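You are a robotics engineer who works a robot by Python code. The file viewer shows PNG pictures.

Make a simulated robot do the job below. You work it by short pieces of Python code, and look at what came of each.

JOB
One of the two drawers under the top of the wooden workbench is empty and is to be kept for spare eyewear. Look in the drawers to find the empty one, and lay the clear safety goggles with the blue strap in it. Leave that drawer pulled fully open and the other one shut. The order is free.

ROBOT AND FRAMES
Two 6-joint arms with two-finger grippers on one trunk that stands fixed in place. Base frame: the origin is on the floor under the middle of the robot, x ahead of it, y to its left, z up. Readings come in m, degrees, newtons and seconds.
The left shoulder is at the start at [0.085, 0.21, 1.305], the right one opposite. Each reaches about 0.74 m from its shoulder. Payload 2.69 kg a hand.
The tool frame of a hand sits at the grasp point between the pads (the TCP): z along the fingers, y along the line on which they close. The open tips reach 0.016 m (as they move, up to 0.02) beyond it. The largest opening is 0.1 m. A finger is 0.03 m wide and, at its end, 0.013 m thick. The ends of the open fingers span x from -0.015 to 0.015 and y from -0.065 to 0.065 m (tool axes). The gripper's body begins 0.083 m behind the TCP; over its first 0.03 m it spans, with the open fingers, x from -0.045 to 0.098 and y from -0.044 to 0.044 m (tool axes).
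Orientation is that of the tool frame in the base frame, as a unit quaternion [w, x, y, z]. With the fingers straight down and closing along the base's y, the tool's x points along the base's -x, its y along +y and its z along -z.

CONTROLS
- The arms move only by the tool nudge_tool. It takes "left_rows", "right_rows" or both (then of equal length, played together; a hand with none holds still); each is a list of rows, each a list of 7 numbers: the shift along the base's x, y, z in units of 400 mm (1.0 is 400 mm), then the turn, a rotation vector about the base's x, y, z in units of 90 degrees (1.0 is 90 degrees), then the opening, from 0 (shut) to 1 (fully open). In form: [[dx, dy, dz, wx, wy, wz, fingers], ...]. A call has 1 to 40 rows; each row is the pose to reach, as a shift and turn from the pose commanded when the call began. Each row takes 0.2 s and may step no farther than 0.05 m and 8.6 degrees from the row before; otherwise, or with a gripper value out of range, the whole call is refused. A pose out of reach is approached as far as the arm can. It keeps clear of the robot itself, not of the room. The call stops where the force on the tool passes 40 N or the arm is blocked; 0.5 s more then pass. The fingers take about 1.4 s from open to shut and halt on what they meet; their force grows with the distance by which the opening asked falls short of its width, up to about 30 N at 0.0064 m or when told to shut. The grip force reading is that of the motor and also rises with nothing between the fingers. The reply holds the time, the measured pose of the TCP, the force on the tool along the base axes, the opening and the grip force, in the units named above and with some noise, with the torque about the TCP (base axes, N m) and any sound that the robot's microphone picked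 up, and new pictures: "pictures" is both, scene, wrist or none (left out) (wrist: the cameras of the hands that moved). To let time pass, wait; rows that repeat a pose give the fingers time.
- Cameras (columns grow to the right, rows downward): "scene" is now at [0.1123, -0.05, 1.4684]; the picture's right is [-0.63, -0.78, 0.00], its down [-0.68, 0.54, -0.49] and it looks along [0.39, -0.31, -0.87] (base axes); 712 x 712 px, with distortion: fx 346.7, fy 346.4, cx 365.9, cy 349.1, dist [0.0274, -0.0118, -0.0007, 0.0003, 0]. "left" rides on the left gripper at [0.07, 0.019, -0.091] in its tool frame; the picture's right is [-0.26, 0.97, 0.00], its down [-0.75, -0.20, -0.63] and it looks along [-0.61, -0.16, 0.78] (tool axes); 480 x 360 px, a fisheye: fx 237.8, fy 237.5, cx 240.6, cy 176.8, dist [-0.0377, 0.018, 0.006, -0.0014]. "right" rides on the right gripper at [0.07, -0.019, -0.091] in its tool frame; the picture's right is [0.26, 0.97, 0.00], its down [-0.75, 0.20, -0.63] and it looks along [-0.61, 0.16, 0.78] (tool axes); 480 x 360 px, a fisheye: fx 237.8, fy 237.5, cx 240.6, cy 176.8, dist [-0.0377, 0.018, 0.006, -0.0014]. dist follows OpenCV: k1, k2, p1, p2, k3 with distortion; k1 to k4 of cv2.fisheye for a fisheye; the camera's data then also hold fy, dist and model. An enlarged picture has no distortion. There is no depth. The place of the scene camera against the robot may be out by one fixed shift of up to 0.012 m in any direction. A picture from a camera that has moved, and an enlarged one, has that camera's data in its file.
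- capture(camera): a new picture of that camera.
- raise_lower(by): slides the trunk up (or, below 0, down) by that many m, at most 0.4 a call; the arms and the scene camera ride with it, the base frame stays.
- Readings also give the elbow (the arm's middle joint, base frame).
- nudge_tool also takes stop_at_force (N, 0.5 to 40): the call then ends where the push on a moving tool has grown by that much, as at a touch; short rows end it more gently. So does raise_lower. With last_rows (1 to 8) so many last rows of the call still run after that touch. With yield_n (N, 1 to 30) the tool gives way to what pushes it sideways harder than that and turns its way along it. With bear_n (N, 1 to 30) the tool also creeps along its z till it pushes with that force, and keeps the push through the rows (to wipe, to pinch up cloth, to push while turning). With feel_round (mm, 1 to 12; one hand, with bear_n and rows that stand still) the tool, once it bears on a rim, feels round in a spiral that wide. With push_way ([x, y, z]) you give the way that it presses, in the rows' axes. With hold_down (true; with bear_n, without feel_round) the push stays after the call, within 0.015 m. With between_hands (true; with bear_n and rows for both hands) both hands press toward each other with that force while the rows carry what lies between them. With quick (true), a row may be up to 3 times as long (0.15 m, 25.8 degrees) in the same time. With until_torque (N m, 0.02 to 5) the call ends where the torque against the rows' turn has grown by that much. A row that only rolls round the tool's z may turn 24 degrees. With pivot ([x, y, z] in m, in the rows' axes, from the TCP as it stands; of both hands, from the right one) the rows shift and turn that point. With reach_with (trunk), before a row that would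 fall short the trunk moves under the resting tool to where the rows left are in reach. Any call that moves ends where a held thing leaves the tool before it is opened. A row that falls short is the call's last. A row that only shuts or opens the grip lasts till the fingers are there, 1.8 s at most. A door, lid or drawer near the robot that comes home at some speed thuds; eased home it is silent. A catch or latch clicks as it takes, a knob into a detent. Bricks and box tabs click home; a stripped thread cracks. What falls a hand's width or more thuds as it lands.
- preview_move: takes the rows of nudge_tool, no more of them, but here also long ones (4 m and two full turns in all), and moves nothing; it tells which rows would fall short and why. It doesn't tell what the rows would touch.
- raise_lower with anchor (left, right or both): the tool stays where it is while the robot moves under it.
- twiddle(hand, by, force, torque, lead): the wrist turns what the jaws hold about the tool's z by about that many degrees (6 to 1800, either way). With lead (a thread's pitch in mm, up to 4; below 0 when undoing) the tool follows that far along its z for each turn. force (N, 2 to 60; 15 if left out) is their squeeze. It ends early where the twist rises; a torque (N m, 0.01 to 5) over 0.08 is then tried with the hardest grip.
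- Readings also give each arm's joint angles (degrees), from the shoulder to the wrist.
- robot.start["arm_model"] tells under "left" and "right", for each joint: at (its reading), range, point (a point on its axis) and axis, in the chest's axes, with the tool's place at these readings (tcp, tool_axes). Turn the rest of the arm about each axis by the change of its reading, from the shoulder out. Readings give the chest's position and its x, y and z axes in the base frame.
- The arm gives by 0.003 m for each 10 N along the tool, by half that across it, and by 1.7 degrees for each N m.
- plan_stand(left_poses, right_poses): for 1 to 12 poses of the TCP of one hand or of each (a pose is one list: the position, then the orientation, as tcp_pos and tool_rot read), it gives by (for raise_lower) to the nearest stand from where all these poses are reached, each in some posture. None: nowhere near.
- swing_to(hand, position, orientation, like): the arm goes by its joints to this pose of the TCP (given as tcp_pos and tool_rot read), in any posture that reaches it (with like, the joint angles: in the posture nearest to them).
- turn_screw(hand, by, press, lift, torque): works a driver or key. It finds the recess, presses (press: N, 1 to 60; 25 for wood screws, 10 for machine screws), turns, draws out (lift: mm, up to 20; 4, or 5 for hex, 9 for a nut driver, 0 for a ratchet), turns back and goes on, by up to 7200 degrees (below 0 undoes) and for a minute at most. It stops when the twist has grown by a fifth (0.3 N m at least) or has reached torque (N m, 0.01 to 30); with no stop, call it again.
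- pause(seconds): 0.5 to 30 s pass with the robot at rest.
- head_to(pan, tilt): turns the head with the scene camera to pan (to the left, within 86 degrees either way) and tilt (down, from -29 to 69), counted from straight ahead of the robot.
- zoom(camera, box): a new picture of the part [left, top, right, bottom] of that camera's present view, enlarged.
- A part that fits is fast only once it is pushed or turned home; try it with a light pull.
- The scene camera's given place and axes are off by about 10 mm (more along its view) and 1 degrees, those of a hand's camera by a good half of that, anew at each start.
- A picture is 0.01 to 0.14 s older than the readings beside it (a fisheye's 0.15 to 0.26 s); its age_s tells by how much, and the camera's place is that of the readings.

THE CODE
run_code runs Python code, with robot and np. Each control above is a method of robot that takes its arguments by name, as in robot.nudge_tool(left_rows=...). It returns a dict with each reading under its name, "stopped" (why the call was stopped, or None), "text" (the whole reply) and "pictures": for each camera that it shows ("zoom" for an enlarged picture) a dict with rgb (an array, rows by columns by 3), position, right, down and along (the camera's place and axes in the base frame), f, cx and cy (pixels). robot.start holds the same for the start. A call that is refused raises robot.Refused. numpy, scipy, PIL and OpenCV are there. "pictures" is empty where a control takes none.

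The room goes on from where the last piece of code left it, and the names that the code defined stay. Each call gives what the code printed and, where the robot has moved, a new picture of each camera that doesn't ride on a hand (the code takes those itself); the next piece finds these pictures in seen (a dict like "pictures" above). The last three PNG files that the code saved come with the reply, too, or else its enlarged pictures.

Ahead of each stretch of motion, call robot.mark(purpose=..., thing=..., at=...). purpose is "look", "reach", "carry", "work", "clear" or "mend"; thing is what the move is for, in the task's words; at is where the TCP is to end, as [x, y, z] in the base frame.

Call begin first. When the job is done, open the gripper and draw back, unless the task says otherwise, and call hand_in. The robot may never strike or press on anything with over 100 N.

Request:
begin()

```text
The code runs in /workdir/runs/start0.
time: 0.0
left_tcp_pos: [0.5623, 0.2113, 1.0109]
left_tool_rot: [0.0, 0.0, 1.0, 0.0]
left_force: [-0.3, 0.0, 0.2]
left_wrist_torque: [-0.01, 0.0, 0.0]
left_gripper_width: 0.0999
left_grasp_force: 0.1
left_joint angles: [52.8, 6.6, 0.0, 63.2, 11.6, -113.6, 13.3]
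left_elbow: [0.327, 0.205, 1.1452]
right_tcp_pos: [0.2851, -0.3485, 1.1244]
right_tool_rot: [0.0, -0.001, 1.0, 0.0]
right_force: [-0.8, 0.7, -0.2]
right_wrist_torque: [0.0, 0.0, -0.05]
right_gripper_width: 0.1004
right_grasp_force: 0.0
right_joint angles: [1.7, 97.1, 0.0, 121.4, -83.0, 87.7, -148.4]
right_elbow: [0.1023, -0.4973, 1.3371]
trunk travel left (down, up): [-0.856, 0.084]
chest position: [0.0001, 0.0001, 1.2983]
chest axes: [[1.0, 0.0004, -0.0001], [-0.0004, 1.0, 0.0001], [0.0001, -0.0001, 1.0]]
head pan, tilt: [-38.7, 60.4]
at 0 s; pictures: scene
```

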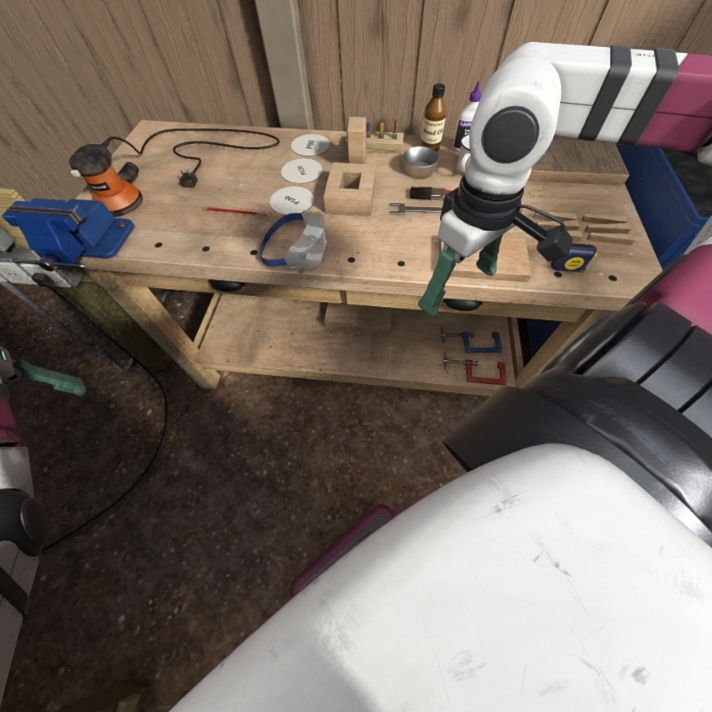

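```python
import json
s=robot.start
for k,v in s.items():
    if k!='pictures': print(k, v)
print({k:{kk:vv for kk,vv in v.items() if kk!='rgb'} for k,v in s['pictures'].items()})
from PIL import Image
def save(p,name,scale=1):
    im=Image.fromarray(p['rgb'] if isinstance(p,dict) else p)
    if scale!=1: im=im.resize((int(im.width*scale),int(im.height*scale)),Image.LANCZOS)
    im.save(name)
z1=robot.zoom(camera='scene',box=[180,170,380,370]); save(z1['pictures']['zoom'],'z1.png')
z2=robot.zoom(camera='scene',box=[380,190,620,430]); save(z2['pictures']['zoom'],'z2.png')
z3=robot.zoom(camera='scene',box=[0,120,240,400]); save(z3['pictures']['zoom'],'z3.png')
print({kk:vv for kk,vv in z1['pictures']['zoom'].items() if kk!='rgb'})
```

```text
stopped None
text time: 0.0
left_tcp_pos: [0.5623, 0.2113, 1.0109]
left_tool_rot: [0.0, 0.0, 1.0, 0.0]
left_force: [-0.3, 0.0, 0.2]
left_wrist_torque: [-0.01, 0.0, 0.0]
left_gripper_width: 0.0999
left_grasp_force: 0.1
left_joint angles: [52.8, 6.6, 0.0, 63.2, 11.6, -113.6, 13.3]
left_elbow: [0.327, 0.205, 1.1452]
right_tcp_pos: [0.2851, -0.3485, 1.1244]
right_tool_rot: [0.0, -0.001, 1.0, 0.0]
right_force: [-0.8, 0.7, -0.2]
right_wrist_torque: [0.0, 0.0, -0.05]
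right_gripper_width: 0.1004
right_grasp_force: 0.0
right_joint angles: [1.7, 97.1, 0.0, 121.4, -83.0, 87.7, -148.4]
right_elbow: [0.1023, -0.4973, 1.3371]
trunk travel left (down, up): [-0.856, 0.084]
chest position: [0.0001, 0.0001, 1.2983]
chest axes: [[1.0, 0.0004, -0.0001], [-0.0004, 1.0, 0.0001], [0.0001, -0.0001, 1.0]]
head pan, tilt: [-38.7, 60.4]
time 0.0
left_tcp_pos [0.5623, 0.2113, 1.0109]
left_tool_rot [0.0, 0.0, 1.0, 0.0]
left_force [-0.3, 0.0, 0.2]
left_wrist_torque [-0.01, 0.0, 0.0]
left_gripper_width 0.0999
left_grasp_force 0.1
left_joint angles [52.8, 6.6, 0.0, 63.2, 11.6, -113.6, 13.3]
left_elbow [0.327, 0.205, 1.1452]
right_tcp_pos [0.2851, -0.3485, 1.1244]
right_tool_rot [0.0, -0.001, 1.0, 0.0]
right_force [-0.8, 0.7, -0.2]
right_wrist_torque [0.0, 0.0, -0.05]
right_gripper_width 0.1004
right_grasp_force 0.0
right_joint angles [1.7, 97.1, 0.0, 121.4, -83.0, 87.7, -148.4]
right_elbow [0.1023, -0.4973, 1.3371]
trunk travel left (down, up) [-0.856, 0.084]
chest position [0.0001, 0.0001, 1.2983]
chest axes [[1.0, 0.0004, -0.0001], [-0.0004, 1.0, 0.0001], [0.0001, -0.0001, 1.0]]
head pan, tilt [-38.7, 60.4]
arm_model {'left': {'at': [52.84, 6.55, 0.0, 63.21, 11.56, -113.55, 13.25], 'range': [[-66.0, 170.0], [-23.0, 147.0], [0.0, 0.0], [2.0, 144.0], [-164.0, 164.0], [-115.0, 115.0], [-172.0, 172.0]], 'point': [[0.0698, 0.1482, 0.0001], [0.0849, 0.2102, 0.0072], [0.1525, 0.2101, -0.0464], [0.3269, 0.2034, -0.1506], [0.4058, 0.1905, -0.1452], [0.5617, 0.2121, -0.0813], [0.5617, 0.2122, -0.1363]], 'axis': [[0.0, -0.9554, -0.2954], [0.6039, -0.2354, 0.7615], [0.0, 0.0, 0.0], [-0.1471, -0.9719, -0.1838], [-0.8922, 0.2106, -0.3996], [-0.2296, -0.9733, -0.0002], [0.0, -0.0002, 1.0]], 'slides': [False, False, False, False, False, False, False], 'tcp': [0.5617, 0.2122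, -0.2863], 'tool_axes': [[-1.0, 0.0004, 0.0], [0.0004, 1.0, 0.0002], [0.0, 0.0002, -1.0]]}, 'right': {'at': [1.7, 97.14, 0.0, 121.4, -83.05, 87.67, -148.36], 'range': [[-66.0, 170.0], [-23.0, 147.0], [0.0, 0.0], [2.0, 144.0], [-164.0, 164.0], [-115.0, 115.0], [-172.0, 172.0]], 'point': [[0.0698, -0.1479, 0.0001], [0.0704, -0.2121, 0.0001], [0.0708, -0.2977, 0.0109], [0.0994, -0.4973, 0.0367], [0.1779, -0.4809, 0.037], [0.2841, -0.3486, 0.0305], [0.2841, -0.3486, -0.0245]], 'axis': [[0.0, -0.9553, 0.2956], [-0.9996, -0.0088, -0.0286], [0.0, 0.0, 0.0], [-0.0294, 0.1244, 0.9918], [0.8505, 0.5245, -0.0405], [-0.5249, 0.8512, -0.0002], [0.0002, -0.0001, -1.0]], 'slides': [False, False, False, False, False, False, False], 'tcp': [0.2842, -0.3486, -0.1745], 'tool_axes': [[-1.0, -0.0003, -0.0002], [-0.0003, 1.0, -0.0001], [0.0002, -0.0001, -1.0]]}}
{'scene': {'position': array([ 0.1123, -0.05  ,  1.4684]), 'right': array([-0.6256, -0.7801,  0.    ]), 'down': array([-0.6783,  0.5439, -0.4941]), 'along': array([ 0.3854, -0.3091, -0.8694]), 'f': 346.7, 'cx': 365.9, 'cy': 349.1, 'fy': 346.4, 'dist': array([ 0.0274, -0.0118, -0.0007,  0.0003,  0.    ]), 'model': 'radial', 'age_s': 0.048}, 'right': {'position': array([ 0.2142, -0.3682,  1.2146]), 'right': array([-0.2605,  0.9655, -0.    ]), 'down': array([0.75  , 0.2023, 0.6298]), 'along': array([ 0.608 ,  0.164 , -0.7768]), 'f': 237.8, 'cx': 240.6, 'cy': 176.8, 'fy': 237.5, 'dist': array([-0.0377,  0.018 ,  0.006 , -0.0014]), 'model': 'fisheye', 'age_s': 0.171}, 'left': {'position': array([0.4924, 0.2316, 1.1033]), 'right': array([ 2.576e-01,  9.663e-01, -5.000e-04]), 'down': array([ 0.7504, -0.1998,  0.63  ]), 'along': array([ 0.6087, -0.1626, -0.7766]), 'f': 237.8, 'cx': 240.6, 'cy': 176.8, 'fy': 237.5, 'dist': array([-0.0377,  0.018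 ,  0.006 , -0.0014]), 'model': 'fisheye', 'age_s': 0.227}}
{'position': array([ 0.1123, -0.05  ,  1.4684]), 'right': array([-0.6256, -0.7801,  0.    ]), 'down': array([-0.6783,  0.5439, -0.4941]), 'along': array([ 0.3854, -0.3091, -0.8694]), 'f': 1241.5, 'cx': 661.5, 'cy': 636.9, 'age_s': 0.048}
at 0 s; pictures: z1.png, z2.png, z3.png
```

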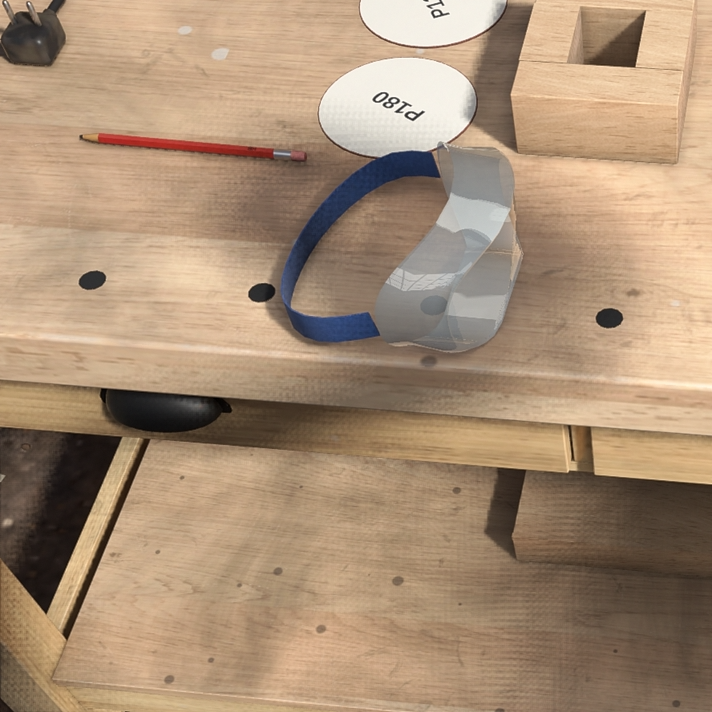

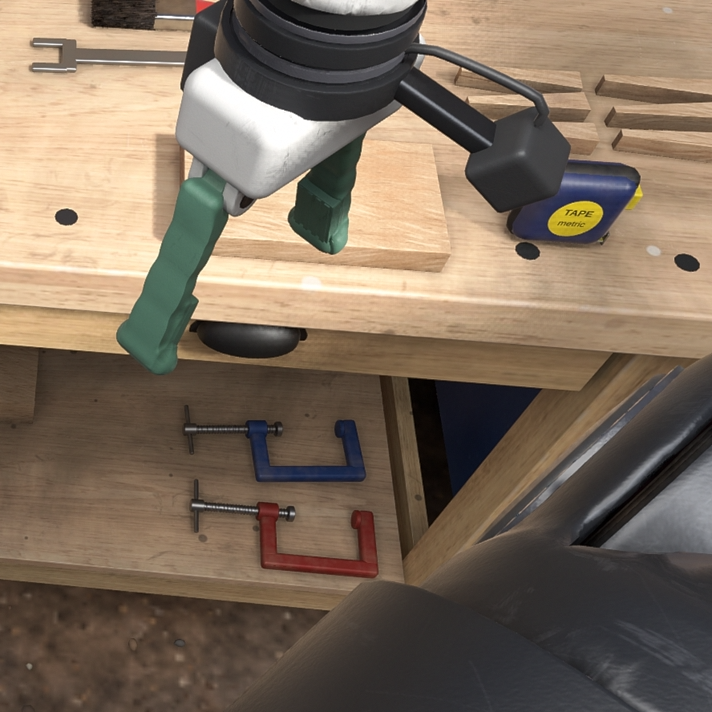

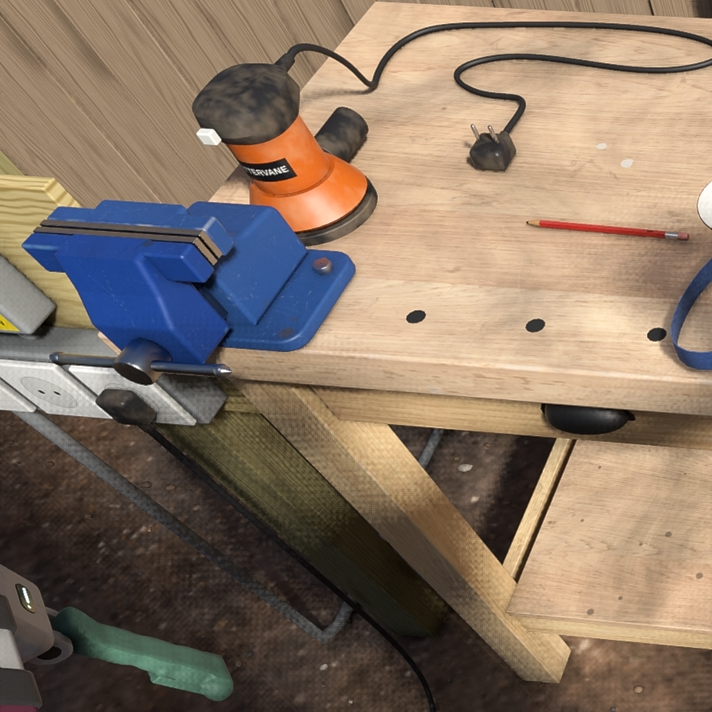

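```python
P0={}
for c in ['scene','left','right']:
    P0[c]=robot.capture(camera=c)['pictures'][c]
save(P0['left'],'l.png',2); save(P0['right'],'r.png',2); save(P0['scene'],'s.png',2)
```

```text
at 0 s; pictures: l.png, r.png, s.png
```

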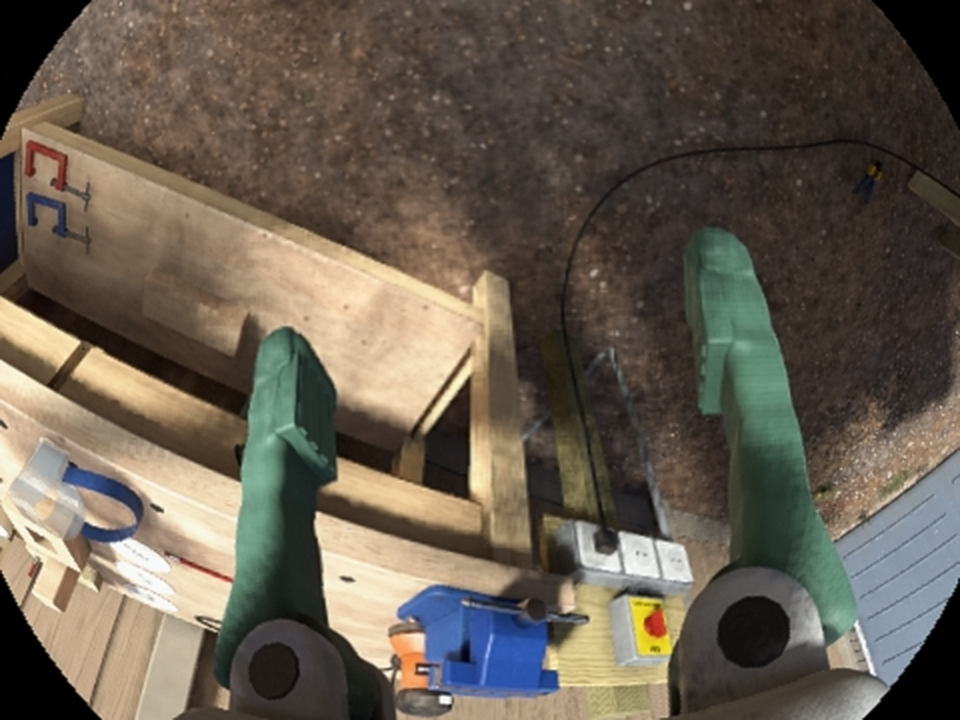

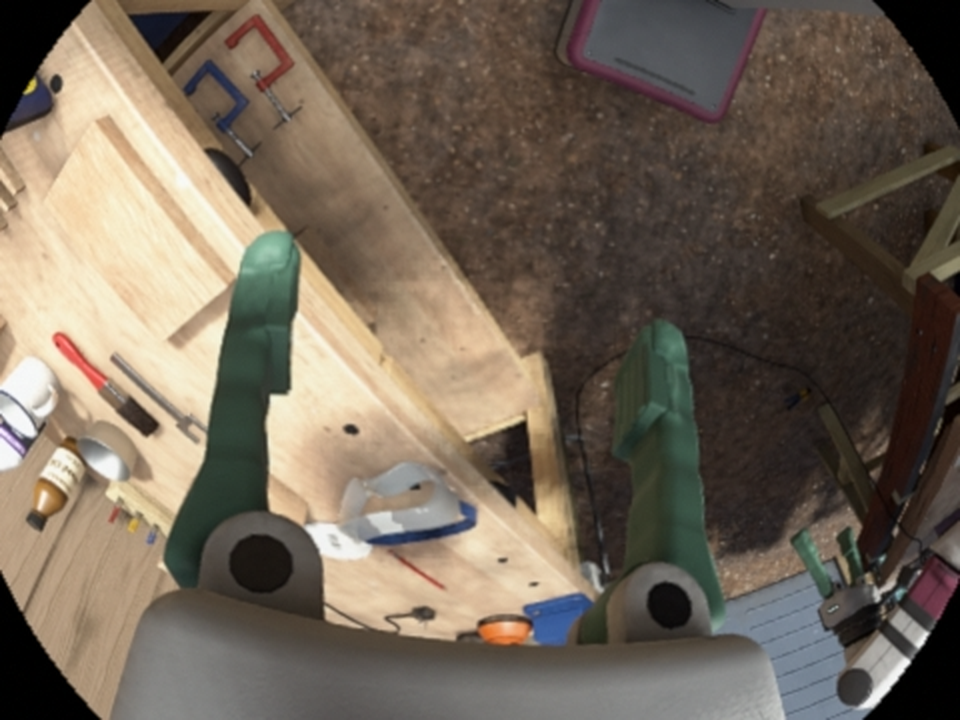

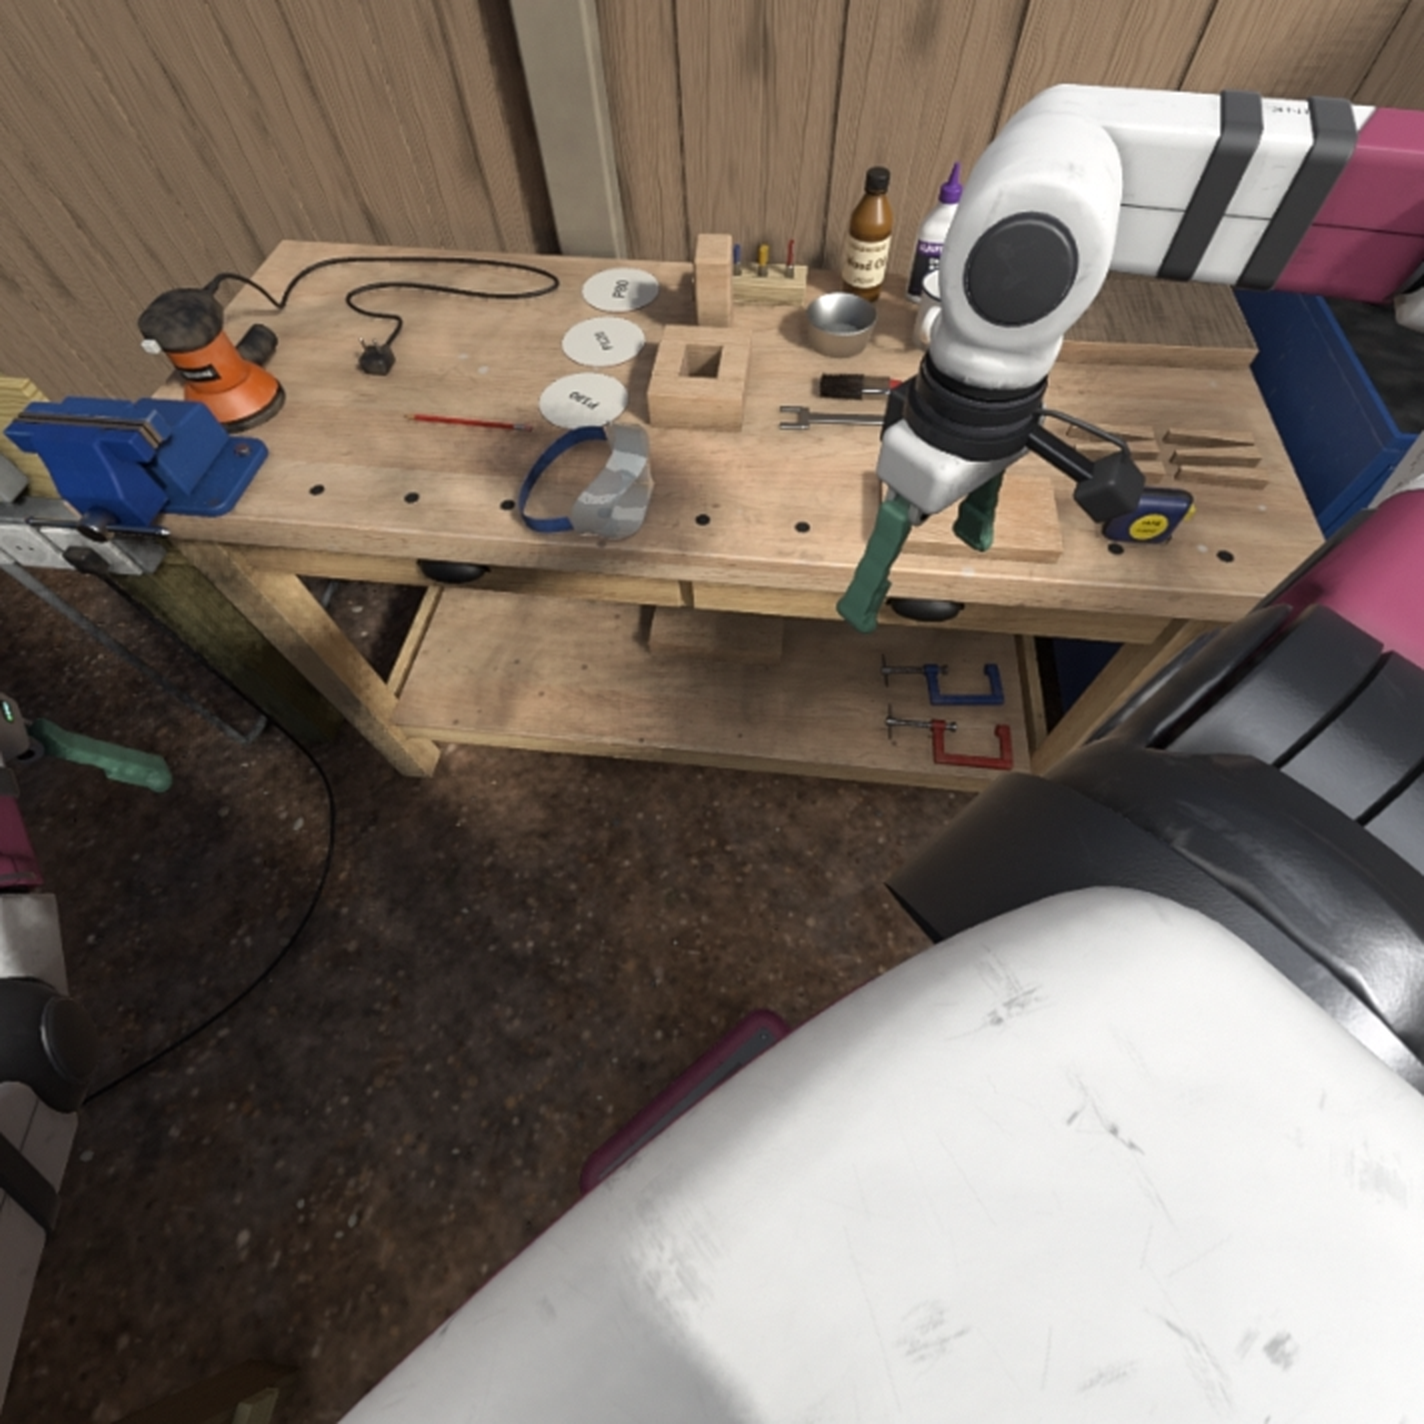

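```python
import cv2
from scipy.spatial.transform import Rotation as Rot
np.set_printoptions(precision=4,suppress=True)
def ray(p,u,v):
    K=np.array([[p['f'],0,p['cx']],[0,p.get('fy',p['f']),p['cy']],[0,0,1.]])
    pt=np.array([[[u,v]]],float)
    m=p.get('model')
    if m=='fisheye': n=cv2.fisheye.undistortPoints(pt,K,np.array(p['dist'],float))[0,0]
    elif m=='radial': n=cv2.undistortPoints(pt,K,np.array(p['dist'],float))[0,0]
    else: n=np.array([(u-p['cx'])/K[0,0],(v-p['cy'])/K[1,1]])
    d=n[0]*np.array(p['right'])+n[1]*np.array(p['down'])+np.array(p['along'])
    return np.array(p['position'],float),d/np.linalg.norm(d)
def proj(p,X):
    X=np.atleast_2d(np.array(X,float))
    K=np.array([[p['f'],0,p['cx']],[0,p.get('fy',p['f']),p['cy']],[0,0,1.]])
    Xc=(X-p['position'])@np.array([p['right'],p['down'],p['along']]).T
    m=p.get('model')
    if m=='fisheye':
        r=np.hypot(Xc[:,0],Xc[:,1]); th=np.arctan2(r,Xc[:,2]); k=p['dist']
        td=th*(1+k[0]*th**2+k[1]*th**4+k[2]*th**6+k[3]*th**8)
        return np.c_[K[0,0]*td*Xc[:,0]/r+K[0,2],K[1,1]*td*Xc[:,1]/r+K[1,2]]
    if m=='radial': return cv2.projectPoints(Xc.reshape(-1,1,3),np.zeros(3),np.zeros(3),K,np.array(p['dist'],float))[0][:,0]
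    return np.c_[K[0,0]*Xc[:,0]/Xc[:,2]+K[0,2],K[1,1]*Xc[:,1]/Xc[:,2]+K[1,2]]
def tri(*rays):
    A=np.zeros((3,3));b=np.zeros(3)
    for o,d in rays:
        M=np.eye(3)-np.outer(d,d);A+=M;b+=M@o
    X=np.linalg.solve(A,b)
    return X,[round(float(np.linalg.norm(np.cross(X-o,d))),4) for o,d in rays]
def onz(r,z):
    o,d=r; return o+d*(z-o[2])/d[2]
def r2(c,u,v): return ray(P0[c],(u+.5)/2-.5,(v+.5)/2-.5)
print('hole5',tri(r2('scene',702.5,519.5),r2('right',350.5,429)))
print('hole5',tri(r2('scene',702.5,519.5),r2('right',350.5,429),r2('left',1,424)))
print('hole3',tri(r2('scene',507,504.5),r2('left',157,509)))
print('hole2',tri(r2('scene',411.5,497),r2('right',502,560)))
print('hole1',tri(r2('scene',317,489.5),r2('right',534,584),r2('left',347,578.5)))
print('pencil rubber',tri(r2('scene',528,428),r2('right',383,547),r2('left',160,551)))
print('red clamp',tri(r2('scene',937,762),r2('right',290,62),r2('left',65,155)))
print('leg foot',tri(r2('scene',430,777),r2('right',541,353),r2('left',487,271)))
print('drawer gap bottom',tri(r2('scene',687,606),r2('right',388,358),r2('left',83,343)))
zs=[robot.zoom(camera='scene',box=[196,260,256,310]),robot.zoom(camera='scene',box=[432,275,492,325]),robot.zoom(camera='right',box=[80,55,150,125])]
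for i,z in enumerate(zs): save(z['pictures']['zoom'],f'z{i}.png')
```

```text
hole5 (array([ 0.6032, -0.3995,  0.8706]), [0.0164, 0.0164])
hole5 (array([ 0.6075, -0.4   ,  0.8768]), [0.0233, 0.0102, 0.0147])
hole3 (array([ 0.767 , -0.22  ,  0.8776]), [0.0189, 0.0189])
hole2 (array([ 0.8539, -0.1505,  0.8697]), [0.0192, 0.0192])
hole1 (array([ 0.9506, -0.0629,  0.8698]), [0.0264, 0.0147, 0.0147])
pencil rubber (array([ 0.8768, -0.3294,  0.8745]), [0.0273, 0.0166, 0.0154])
red clamp (array([ 0.3207, -0.7237,  0.2512]), [0.0292, 0.0186, 0.0111])
leg foot (array([ 1.0885,  0.0868, -0.0192]), [0.0378, 0.0297, 0.0081])
drawer gap bottom (array([ 0.6269, -0.3776,  0.7124]), [0.0258, 0.0178, 0.0082])
at 0 s; pictures: z0.png, z1.png, z2.png
```

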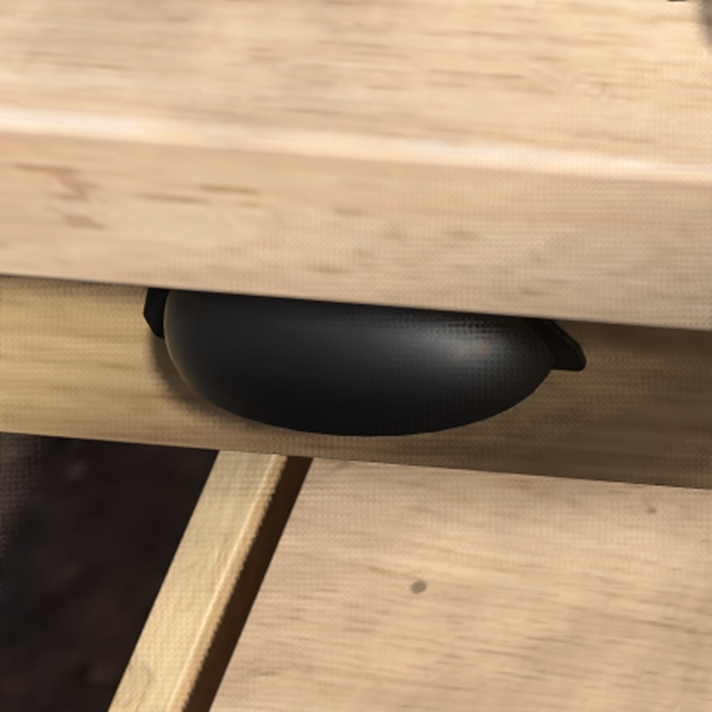

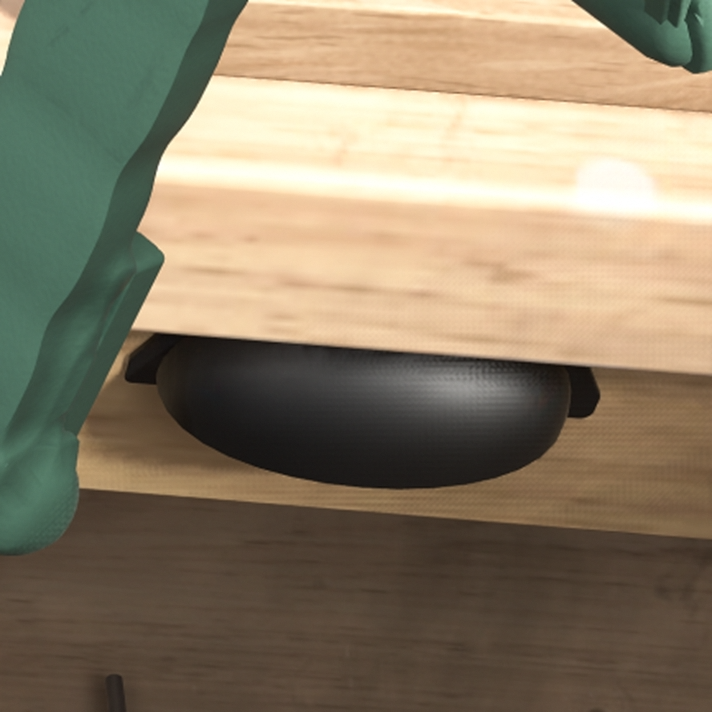

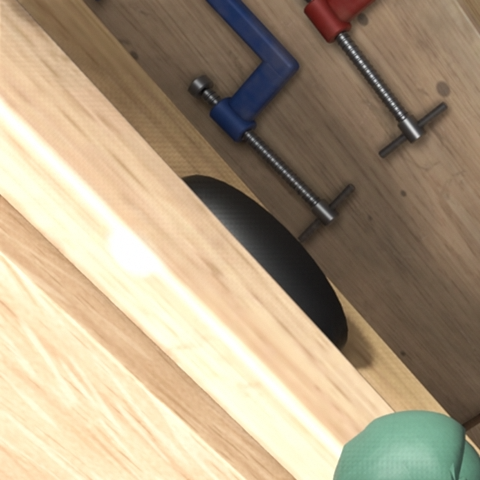

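```python
def Z(cam,box):
    p=robot.zoom(camera=cam,box=[int(b) for b in box])['pictures']['zoom']; p['cam']=cam; return p
for c in P0: P0[c]['cam']=c
L1=Z('left',[0,160,130,290]); L2=Z('left',[100,200,260,360]); L3=Z('left',[0,40,100,140])
for i,z in enumerate([L1,L2,L3]): save(z,f'z{i}.png',2); print(z['rgb'].shape,z['f'],z['cx'],z['cy'],z['along'])
```

```text
(480, 480, 3) 212.4 455.2 24.4 [ 0.6087 -0.1626 -0.7766]
(480, 480, 3) 435.1 417.1 -43.0 [ 0.6087 -0.1626 -0.7766]
(480, 480, 3) 244.3 523.9 523.9 [ 0.6087 -0.1626 -0.7766]
at 0 s; pictures: z0.png, z1.png, z2.png
```

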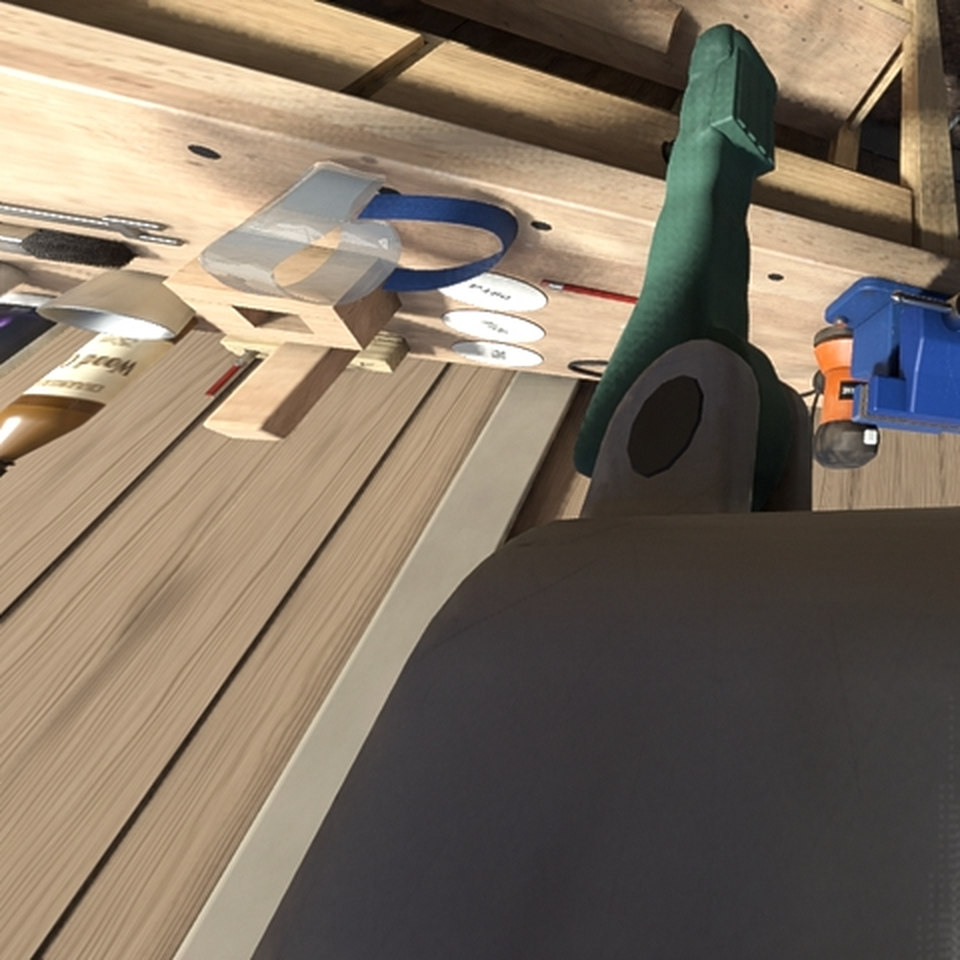

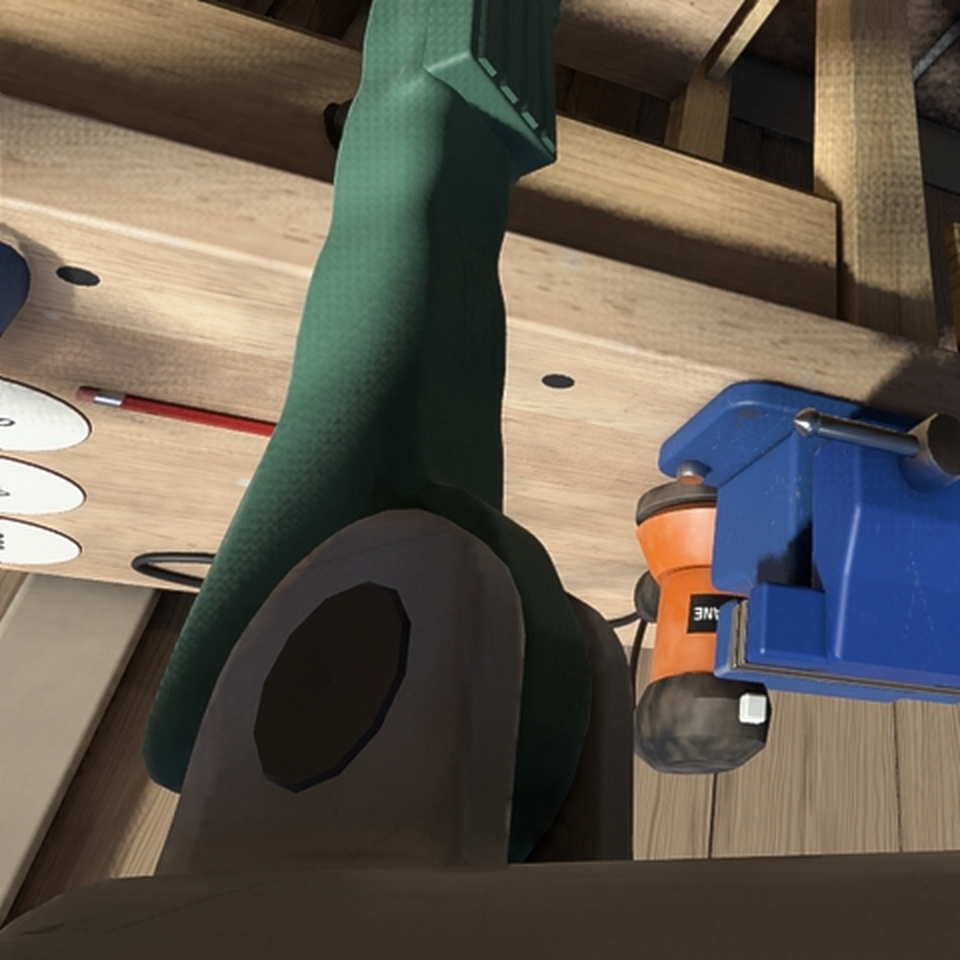

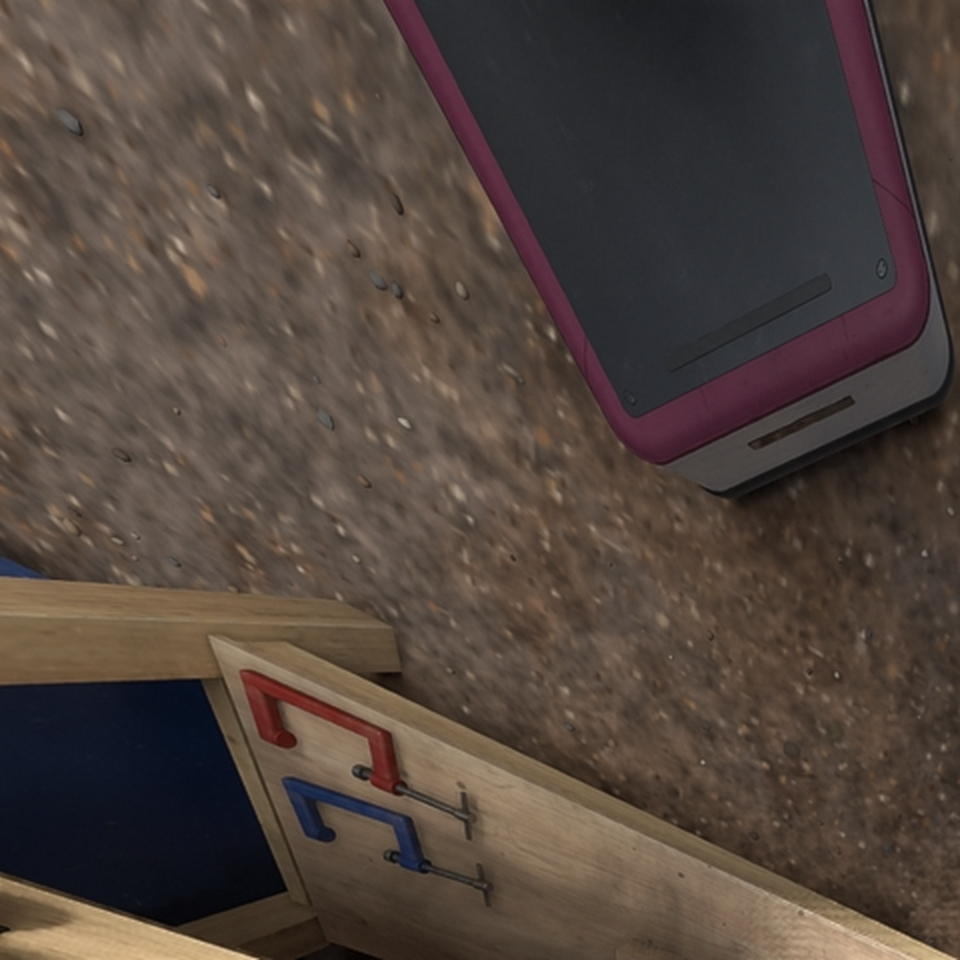

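```python
R1=Z('right',[150,170,290,310]); R2=Z('right',[0,0,170,170]); R3=Z('right',[0,150,140,290])
for i,z in enumerate([R1,R2,R3]): save(z,f'z{i}.png',2); print(z['rgb'].shape,z['f'],z['cx'],z['cy'],z['along'])
```

```text
(480, 480, 3) 676.9 314.7 20.4 [ 0.608   0.164  -0.7768]
(480, 480, 3) 227.0 486.6 486.6 [ 0.608   0.164  -0.7768]
(480, 480, 3) 206.0 441.6 38.0 [ 0.608   0.164  -0.7768]
at 0 s; pictures: z0.png, z1.png, z2.png
```

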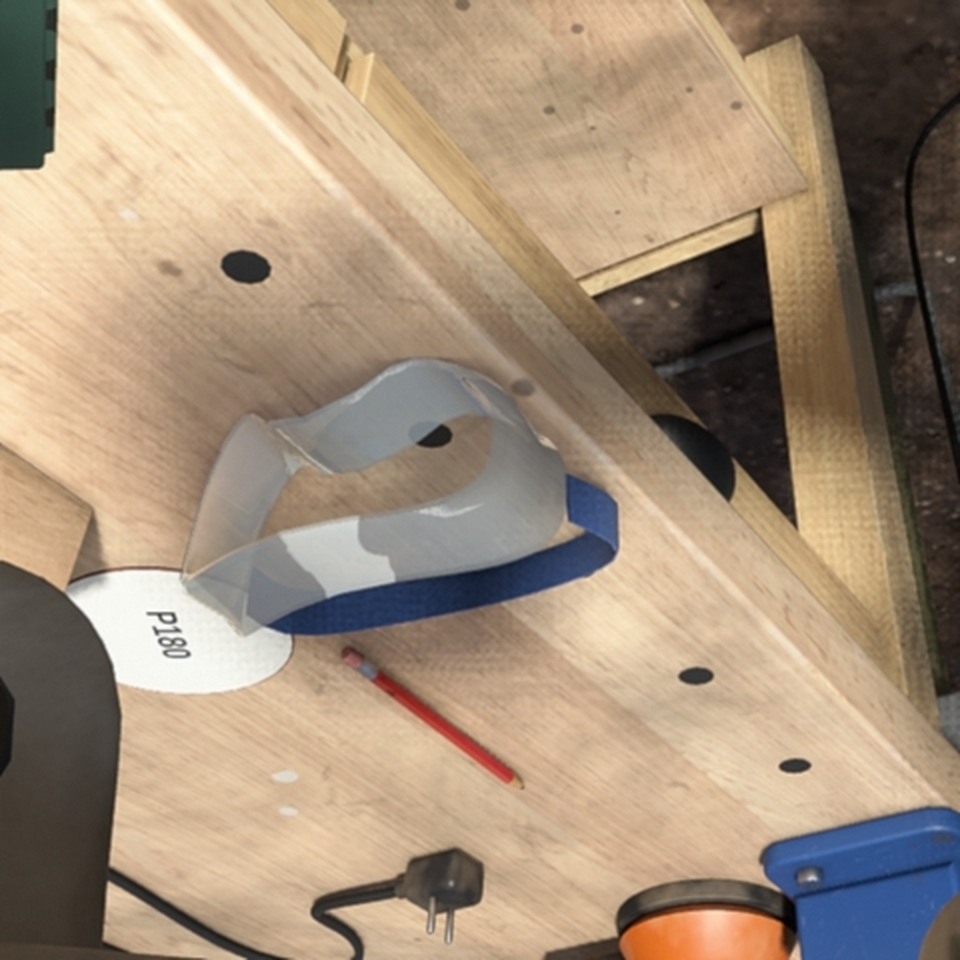

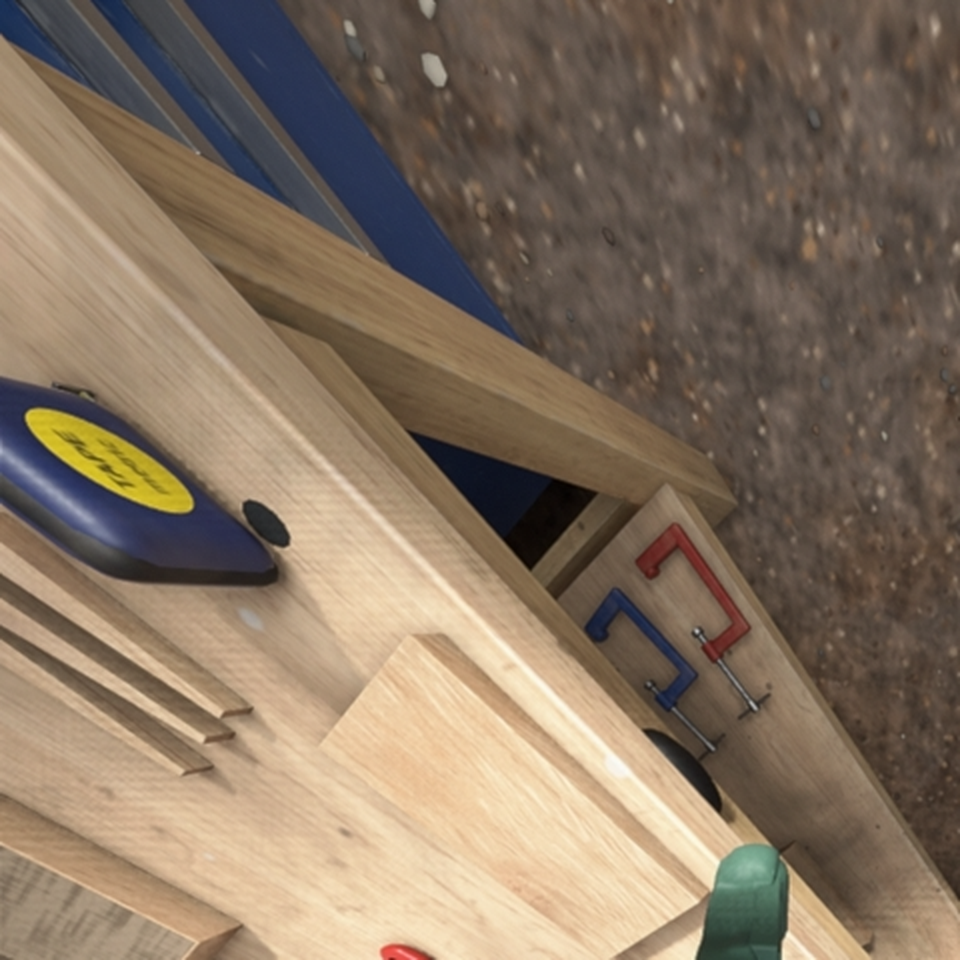

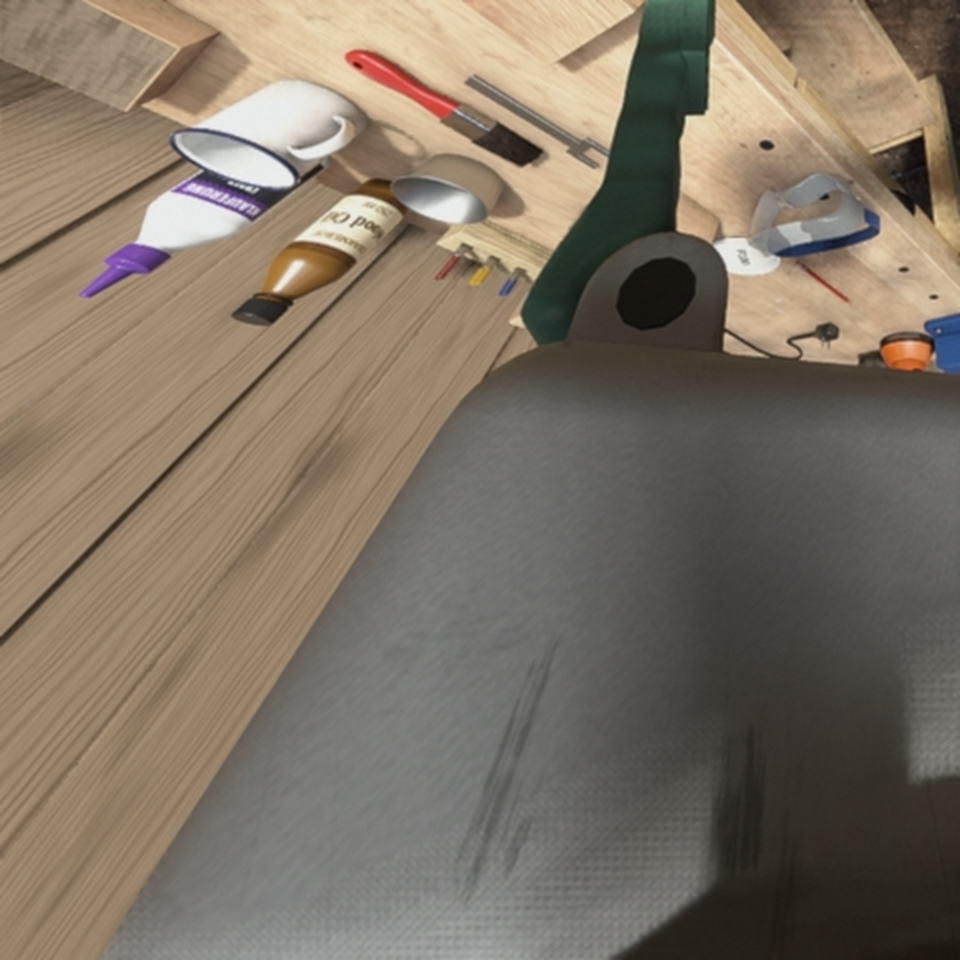

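```python
from scipy.optimize import least_squares
S1=z1['pictures']['zoom'];S2=z2['pictures']['zoom'];S3=z3['pictures']['zoom']
for p in (S1,S2,S3): p['cam']='scene'
OBS=[]
def add(p,sc,**kw):
    for k,(u,v) in kw.items(): OBS.append((p,k,(u+.5)/sc-.5,(v+.5)/sc-.5))
add(S1,1,h2=(92.5,279.5),h3=(261.5,292),h4=(434,305),h5=(609,317.5),knot=(429,361),ptip=(80,137),prub=(306,156),pa=(220,53),pb=(185,30))
add(S2,1,h6=(66,216.5),h9=(527.5,250),h10=(686.5,262),pe=(311,283),bT=(189,429),rT=(196,505),dRR=(579,389))
add(S3,1,h1=(415.5,316.5),sw=(208,136),vt=(231,370))
add(P0['scene'],2,glue=(957,164),cap=(878,173),red=(792,241))
add(L1,2,h5=(204,151.5),knot=(369,160),red=(208,394))
add(L2,2,h3=(77,276),h1=(557.5,381),prub=(77,393),sw=(753,709),vt=(796,421))
add(L3,2,rT=(466,815),bT=(484,886))
add(R1,2,h5=(246,267),h4=(431,434),h2=(696,676),h1=(795,766),knot=(523,387),prub=(345,652),ptip=(523,787),pa=(285,776),pb=(288,811))
add(R2,2,h9=(266,523),pe=(617,766),rT=(754,706),bT=(713,748),dRR=(329,345))
add(R3,2,glue=(83,295),cap=(252,317),red=(438,278))
add(S1,1,dLR=(567,472),dRL=(594,474)); add(R1,2,dLR=(374,54),dRL=(346,20)); add(L1,2,dLR=(443,42),dRL=(420,35))
add(P0['scene'],2,foot=(430,777)); add(R1,2,foot=(799,36)); add(P0['left'],2,foot=(487,271))
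TOPS=['h1','h2','h3','h4','h5','h6','h9','h10','pa','pb']
CORR={c:np.zeros(6) for c in ['scene','left','right']}
def cor(p,C=None):
    c=(C or CORR)[p['cam']]
    Rm=np.array([p['right'],p['down'],p['along']]).T
    R2_=Rm@Rot.from_rotvec(c[3:]).as_matrix()
    q=dict(p); q['position']=np.array(p['position'])+Rm@c[:3]; q['right'],q['down'],q['along']=R2_.T
    return q
EXTRA=[]
def BA(verbose=True):
    global CORR,PTS,ZT
    names=sorted({o[1] for o in OBS}); cams=['scene','left','right']
    pre=[]
    for p,k,u,v in OBS:
        o,d=ray(p,u,v); Rm=np.array([p['right'],p['down'],p['along']]).T
        pre.append((cams.index(p['cam']),names.index(k),o,Rm,Rm.T@d))
    X0=[]
    for n in names:
        rs=[ray(cor(p),u,v) for p,k,u,v in OBS if k==n]
        X0.append(tri(*rs)[0] if len(rs)>1 else onz(rs[0],0.87))
    x0=np.r_[np.concatenate([CORR[c] for c in cams]),0.87,np.ravel(X0)]
    def f(x):
        C=x[:18].reshape(3,6);X=x[19:].reshape(-1,3);r=[]
        Rs=[Rot.from_rotvec(c[3:]).as_matrix() for c in C]
        for ci,ni,o,Rm,dc in pre:
            w=X[ni]-(o+Rm@C[ci,:3]); w/=np.linalg.norm(w)
            r+=list(np.cross(w,Rm@Rs[ci]@dc)/0.002)
        r+=list(C[0]/np.array([.008,.008,.012,.012,.012,.012]))
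        for i in (1,2): r+=list(C[i]/np.array([.004,.004,.005,.007,.007,.007]))
        for n in TOPS:
            if n in names: r.append((X[names.index(n),2]-x[18])/0.0005)
        r.append(X[names.index('foot'),2]/0.005)
        D=dict(zip(names,X))
        for e in EXTRA: r+=list(np.atleast_1d(e(D,x[18],dict(zip(cams,C)))))
        return np.array(r)
    s=least_squares(f,x0,loss='soft_l1',f_scale=2)
    x=s.x;CORR={c:x[6*i:6*i+6] for i,c in enumerate(cams)};ZT=x[18];PTS=dict(zip(names,x[19:].reshape(-1,3)))
    if verbose:
        for c in cams: print(c,CORR[c][:3],np.degrees(CORR[c][3:]))
        print('top',ZT,'cost',s.cost)
        rr=np.linalg.norm(f(x)[:3*len(pre)].reshape(-1,3),axis=1)
        for n in names: print(n,PTS[n],[round(float(rr[i]),1) for i,o in enumerate(OBS) if o[1]==n])
BA()
```

```text
scene [-0.0014 -0.0058 -0.0129] [ 1.3808 -0.4847  0.3398]
left [-0.0019 -0.003   0.0078] [-0.1934  0.1078  0.3983]
right [ 0.002   0.0022 -0.0042] [ 0.3623  0.5173 -0.0782]
top 0.8768966014164162 cost 8.751897588892419
bT [ 0.5458 -0.7917  0.2577] [0.5, 0.3, 0.2]
cap [ 0.8479 -0.886   1.0327] [0.2, 0.2]
dLR [ 0.6476 -0.3721  0.706 ] [0.3, 0.4, 0.2]
dRL [ 0.6323 -0.3883  0.7049] [0.5, 0.4, 0.4]
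dRR [ 0.1929 -0.8272  0.7047] [0.4, 0.3]
foot [ 1.0923  0.0877 -0.0002] [0.7, 0.2, 0.5]
glue [ 0.7702 -0.9504  1.0497] [0.4, 0.3]
h1 [ 0.9588 -0.0606  0.8769] [0.1, 0.1, 0.1]
h10 [ 0.1931 -0.8231  0.8769] [0.0]
h2 [ 0.8734 -0.1459  0.8769] [0.1, 0.1]
h3 [ 0.788  -0.231   0.8769] [0.0, 0.0]
h4 [ 0.7023 -0.3157  0.8769] [0.1, 0.1]
h5 [ 0.6176 -0.4007  0.8769] [0.1, 0.2, 0.0]
h6 [ 0.5324 -0.4853  0.8769] [0.0]
h9 [ 0.278  -0.7388  0.8769] [0.2, 0.1]
knot [ 0.6622 -0.2851  0.8762] [0.1, 0.1, 0.1]
pa [ 1.0455 -0.338   0.8769] [0.1, 0.1]
pb [ 1.0915 -0.3309  0.8769] [0.1, 0.1]
pe [ 0.3615 -0.5833  0.8772] [0.0, 0.0]
prub [ 0.8889 -0.3254  0.8805] [0.4, 0.4, 0.3]
ptip [ 1.0158 -0.2053  0.8806] [0.1, 0.1]
rT [ 0.4515 -0.7139  0.2545] [0.3, 0.5, 0.3]
red [ 0.9119 -0.7949  0.9519] [0.5, 0.2, 0.2]
sw [ 1.1547 -0.0001  0.9925] [0.2, 0.1]
vt [0.9351 0.0909 0.922 ] [0.3, 0.1]
at 0 s; pictures: none, as the robot has not moved
```

```python
def setframe():
    global A,N,UP,BM
    A=PTS['h1']-PTS['h9'];A[2]=0;A/=np.linalg.norm(A);N=np.array([-A[1],A[0],0]);UP=np.array([0,0,1.]);BM=np.array([A,N,UP])
setframe()
def B(X): return np.array(X)@BM.T
def W(b): return np.array(b,float)@BM
def onn(r,n):
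    o,d=r; return o+d*(n-o@N)/(d@N)
def ona(r,a):
    o,d=r; return o+d*(a-o@A)/(d@A)
def cr(p,u,v,sc=1): return ray(cor(p),(u+.5)/sc-.5,(v+.5)/sc-.5)
print(np.degrees(np.arctan2(A[1],A[0])))
for k in ['h1','h5','h9','knot','pe','dLR','dRL','dRR','foot','vt']: print(k,B(PTS[k]))
print('shoulders',B([0.085,-0.21,1.305]),B([0.085,0.21,1.305]),'cam',B(P0['scene']['position']))
nf=np.mean([B(PTS[k])[1] for k in ['dLR','dRL','dRR']]);print('nf',nf)
HL=zs[0]['pictures']['zoom'];HR=zs[1]['pictures']['zoom'];HRr=zs[2]['pictures']['zoom'];HL['cam']=HR['cam']='scene';HRr['cam']='right'
print('left drawer left end',B(onn(cr(L2,836,203,2),nf)))
print('L ears',B(onn(cr(HL,158,338),nf)),B(onn(cr(HL,586,370),nf)),B(onn(cr(HL,143,315),nf)))
print('R ears',B(onn(cr(HR,124,381),nf)),B(onn(cr(HR,594,417),nf)),B(onn(cr(HR,600,398),nf)))
for d in (0.02,0.025,0.03,0.035):
    print(d,B(onn(cr(HL,365,435),nf+d)),B(onn(cr(HR,385,488),nf+d)),B(onn(cr(HRr,295,238),nf+d)))
ne=B(PTS['knot'])[1]
for d in (0,0.005): print('top lower edge',B(onn(cr(HL,365,303),ne+d)),B(onn(cr(HR,385,350),ne+d)),B(onn(cr(L2,700,283,2),ne+d)),B(onn(cr(HRr,280,278),ne+d)))
print('goggles',B(onz(cr(S1,385,345),ZT)),B(onz(cr(S1,470,350),ZT)),B(onz(cr(S1,522,255),ZT)))
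```

```text
44.89378667448319
h1 [ 0.6365 -0.7196  0.8769]
h5 [ 0.1547 -0.7198  0.8769]
h9 [-0.3245 -0.7196  0.8769]
knot [ 0.2679 -0.6694  0.8762]
pe [-0.1556 -0.6684  0.8772]
dLR [ 0.1962 -0.7207  0.706 ]
dRL [ 0.1739 -0.7214  0.7049]
dRR [-0.4472 -0.7221  0.7047]
foot [ 0.8358 -0.7088 -0.0002]
vt [ 0.7266 -0.5956  0.922 ]
shoulders [-0.088  -0.2088  1.305 ] [0.2084 0.0888 1.305 ] cam [ 0.0443 -0.1147  1.4684]
nf -0.7213801928762438
left drawer left end [ 0.8236 -0.7214  0.7024]
L ears [ 0.5625 -0.7214  0.7434] [ 0.4586 -0.7214  0.7442] [ 0.5629 -0.7214  0.7513]
R ears [-0.0866 -0.7214  0.7438] [-0.191  -0.7214  0.7444] [-0.1905 -0.7214  0.7511]
0.02 [ 0.5074 -0.7014  0.7386] [-0.1454 -0.7014  0.7382] [-0.1405 -0.7014  0.7362]
0.025 [ 0.5035 -0.6964  0.745 ] [-0.1438 -0.6964  0.7446] [-0.14   -0.6964  0.7445]
0.03 [ 0.4996 -0.6914  0.7513] [-0.1422 -0.6914  0.7509] [-0.1394 -0.6914  0.7528]
0.035 [ 0.4957 -0.6864  0.7576] [-0.1406 -0.6864  0.7572] [-0.1389 -0.6864  0.7611]
top lower edge [ 0.4661 -0.6694  0.8235] [-0.1248 -0.6694  0.8233] [ 0.6967 -0.6694  0.8257] [-0.1275 -0.6694  0.8188]
top lower edge [ 0.4624 -0.6644  0.8294] [-0.1233 -0.6644  0.8292] [ 0.6948 -0.6644  0.8285] [-0.1272 -0.6644  0.8265]
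goggles [ 0.2996 -0.6799  0.8769] [ 0.2424 -0.6811  0.8769] [ 0.2232 -0.7735  0.8769]
at 0 s; pictures: none, as the robot has not moved
```

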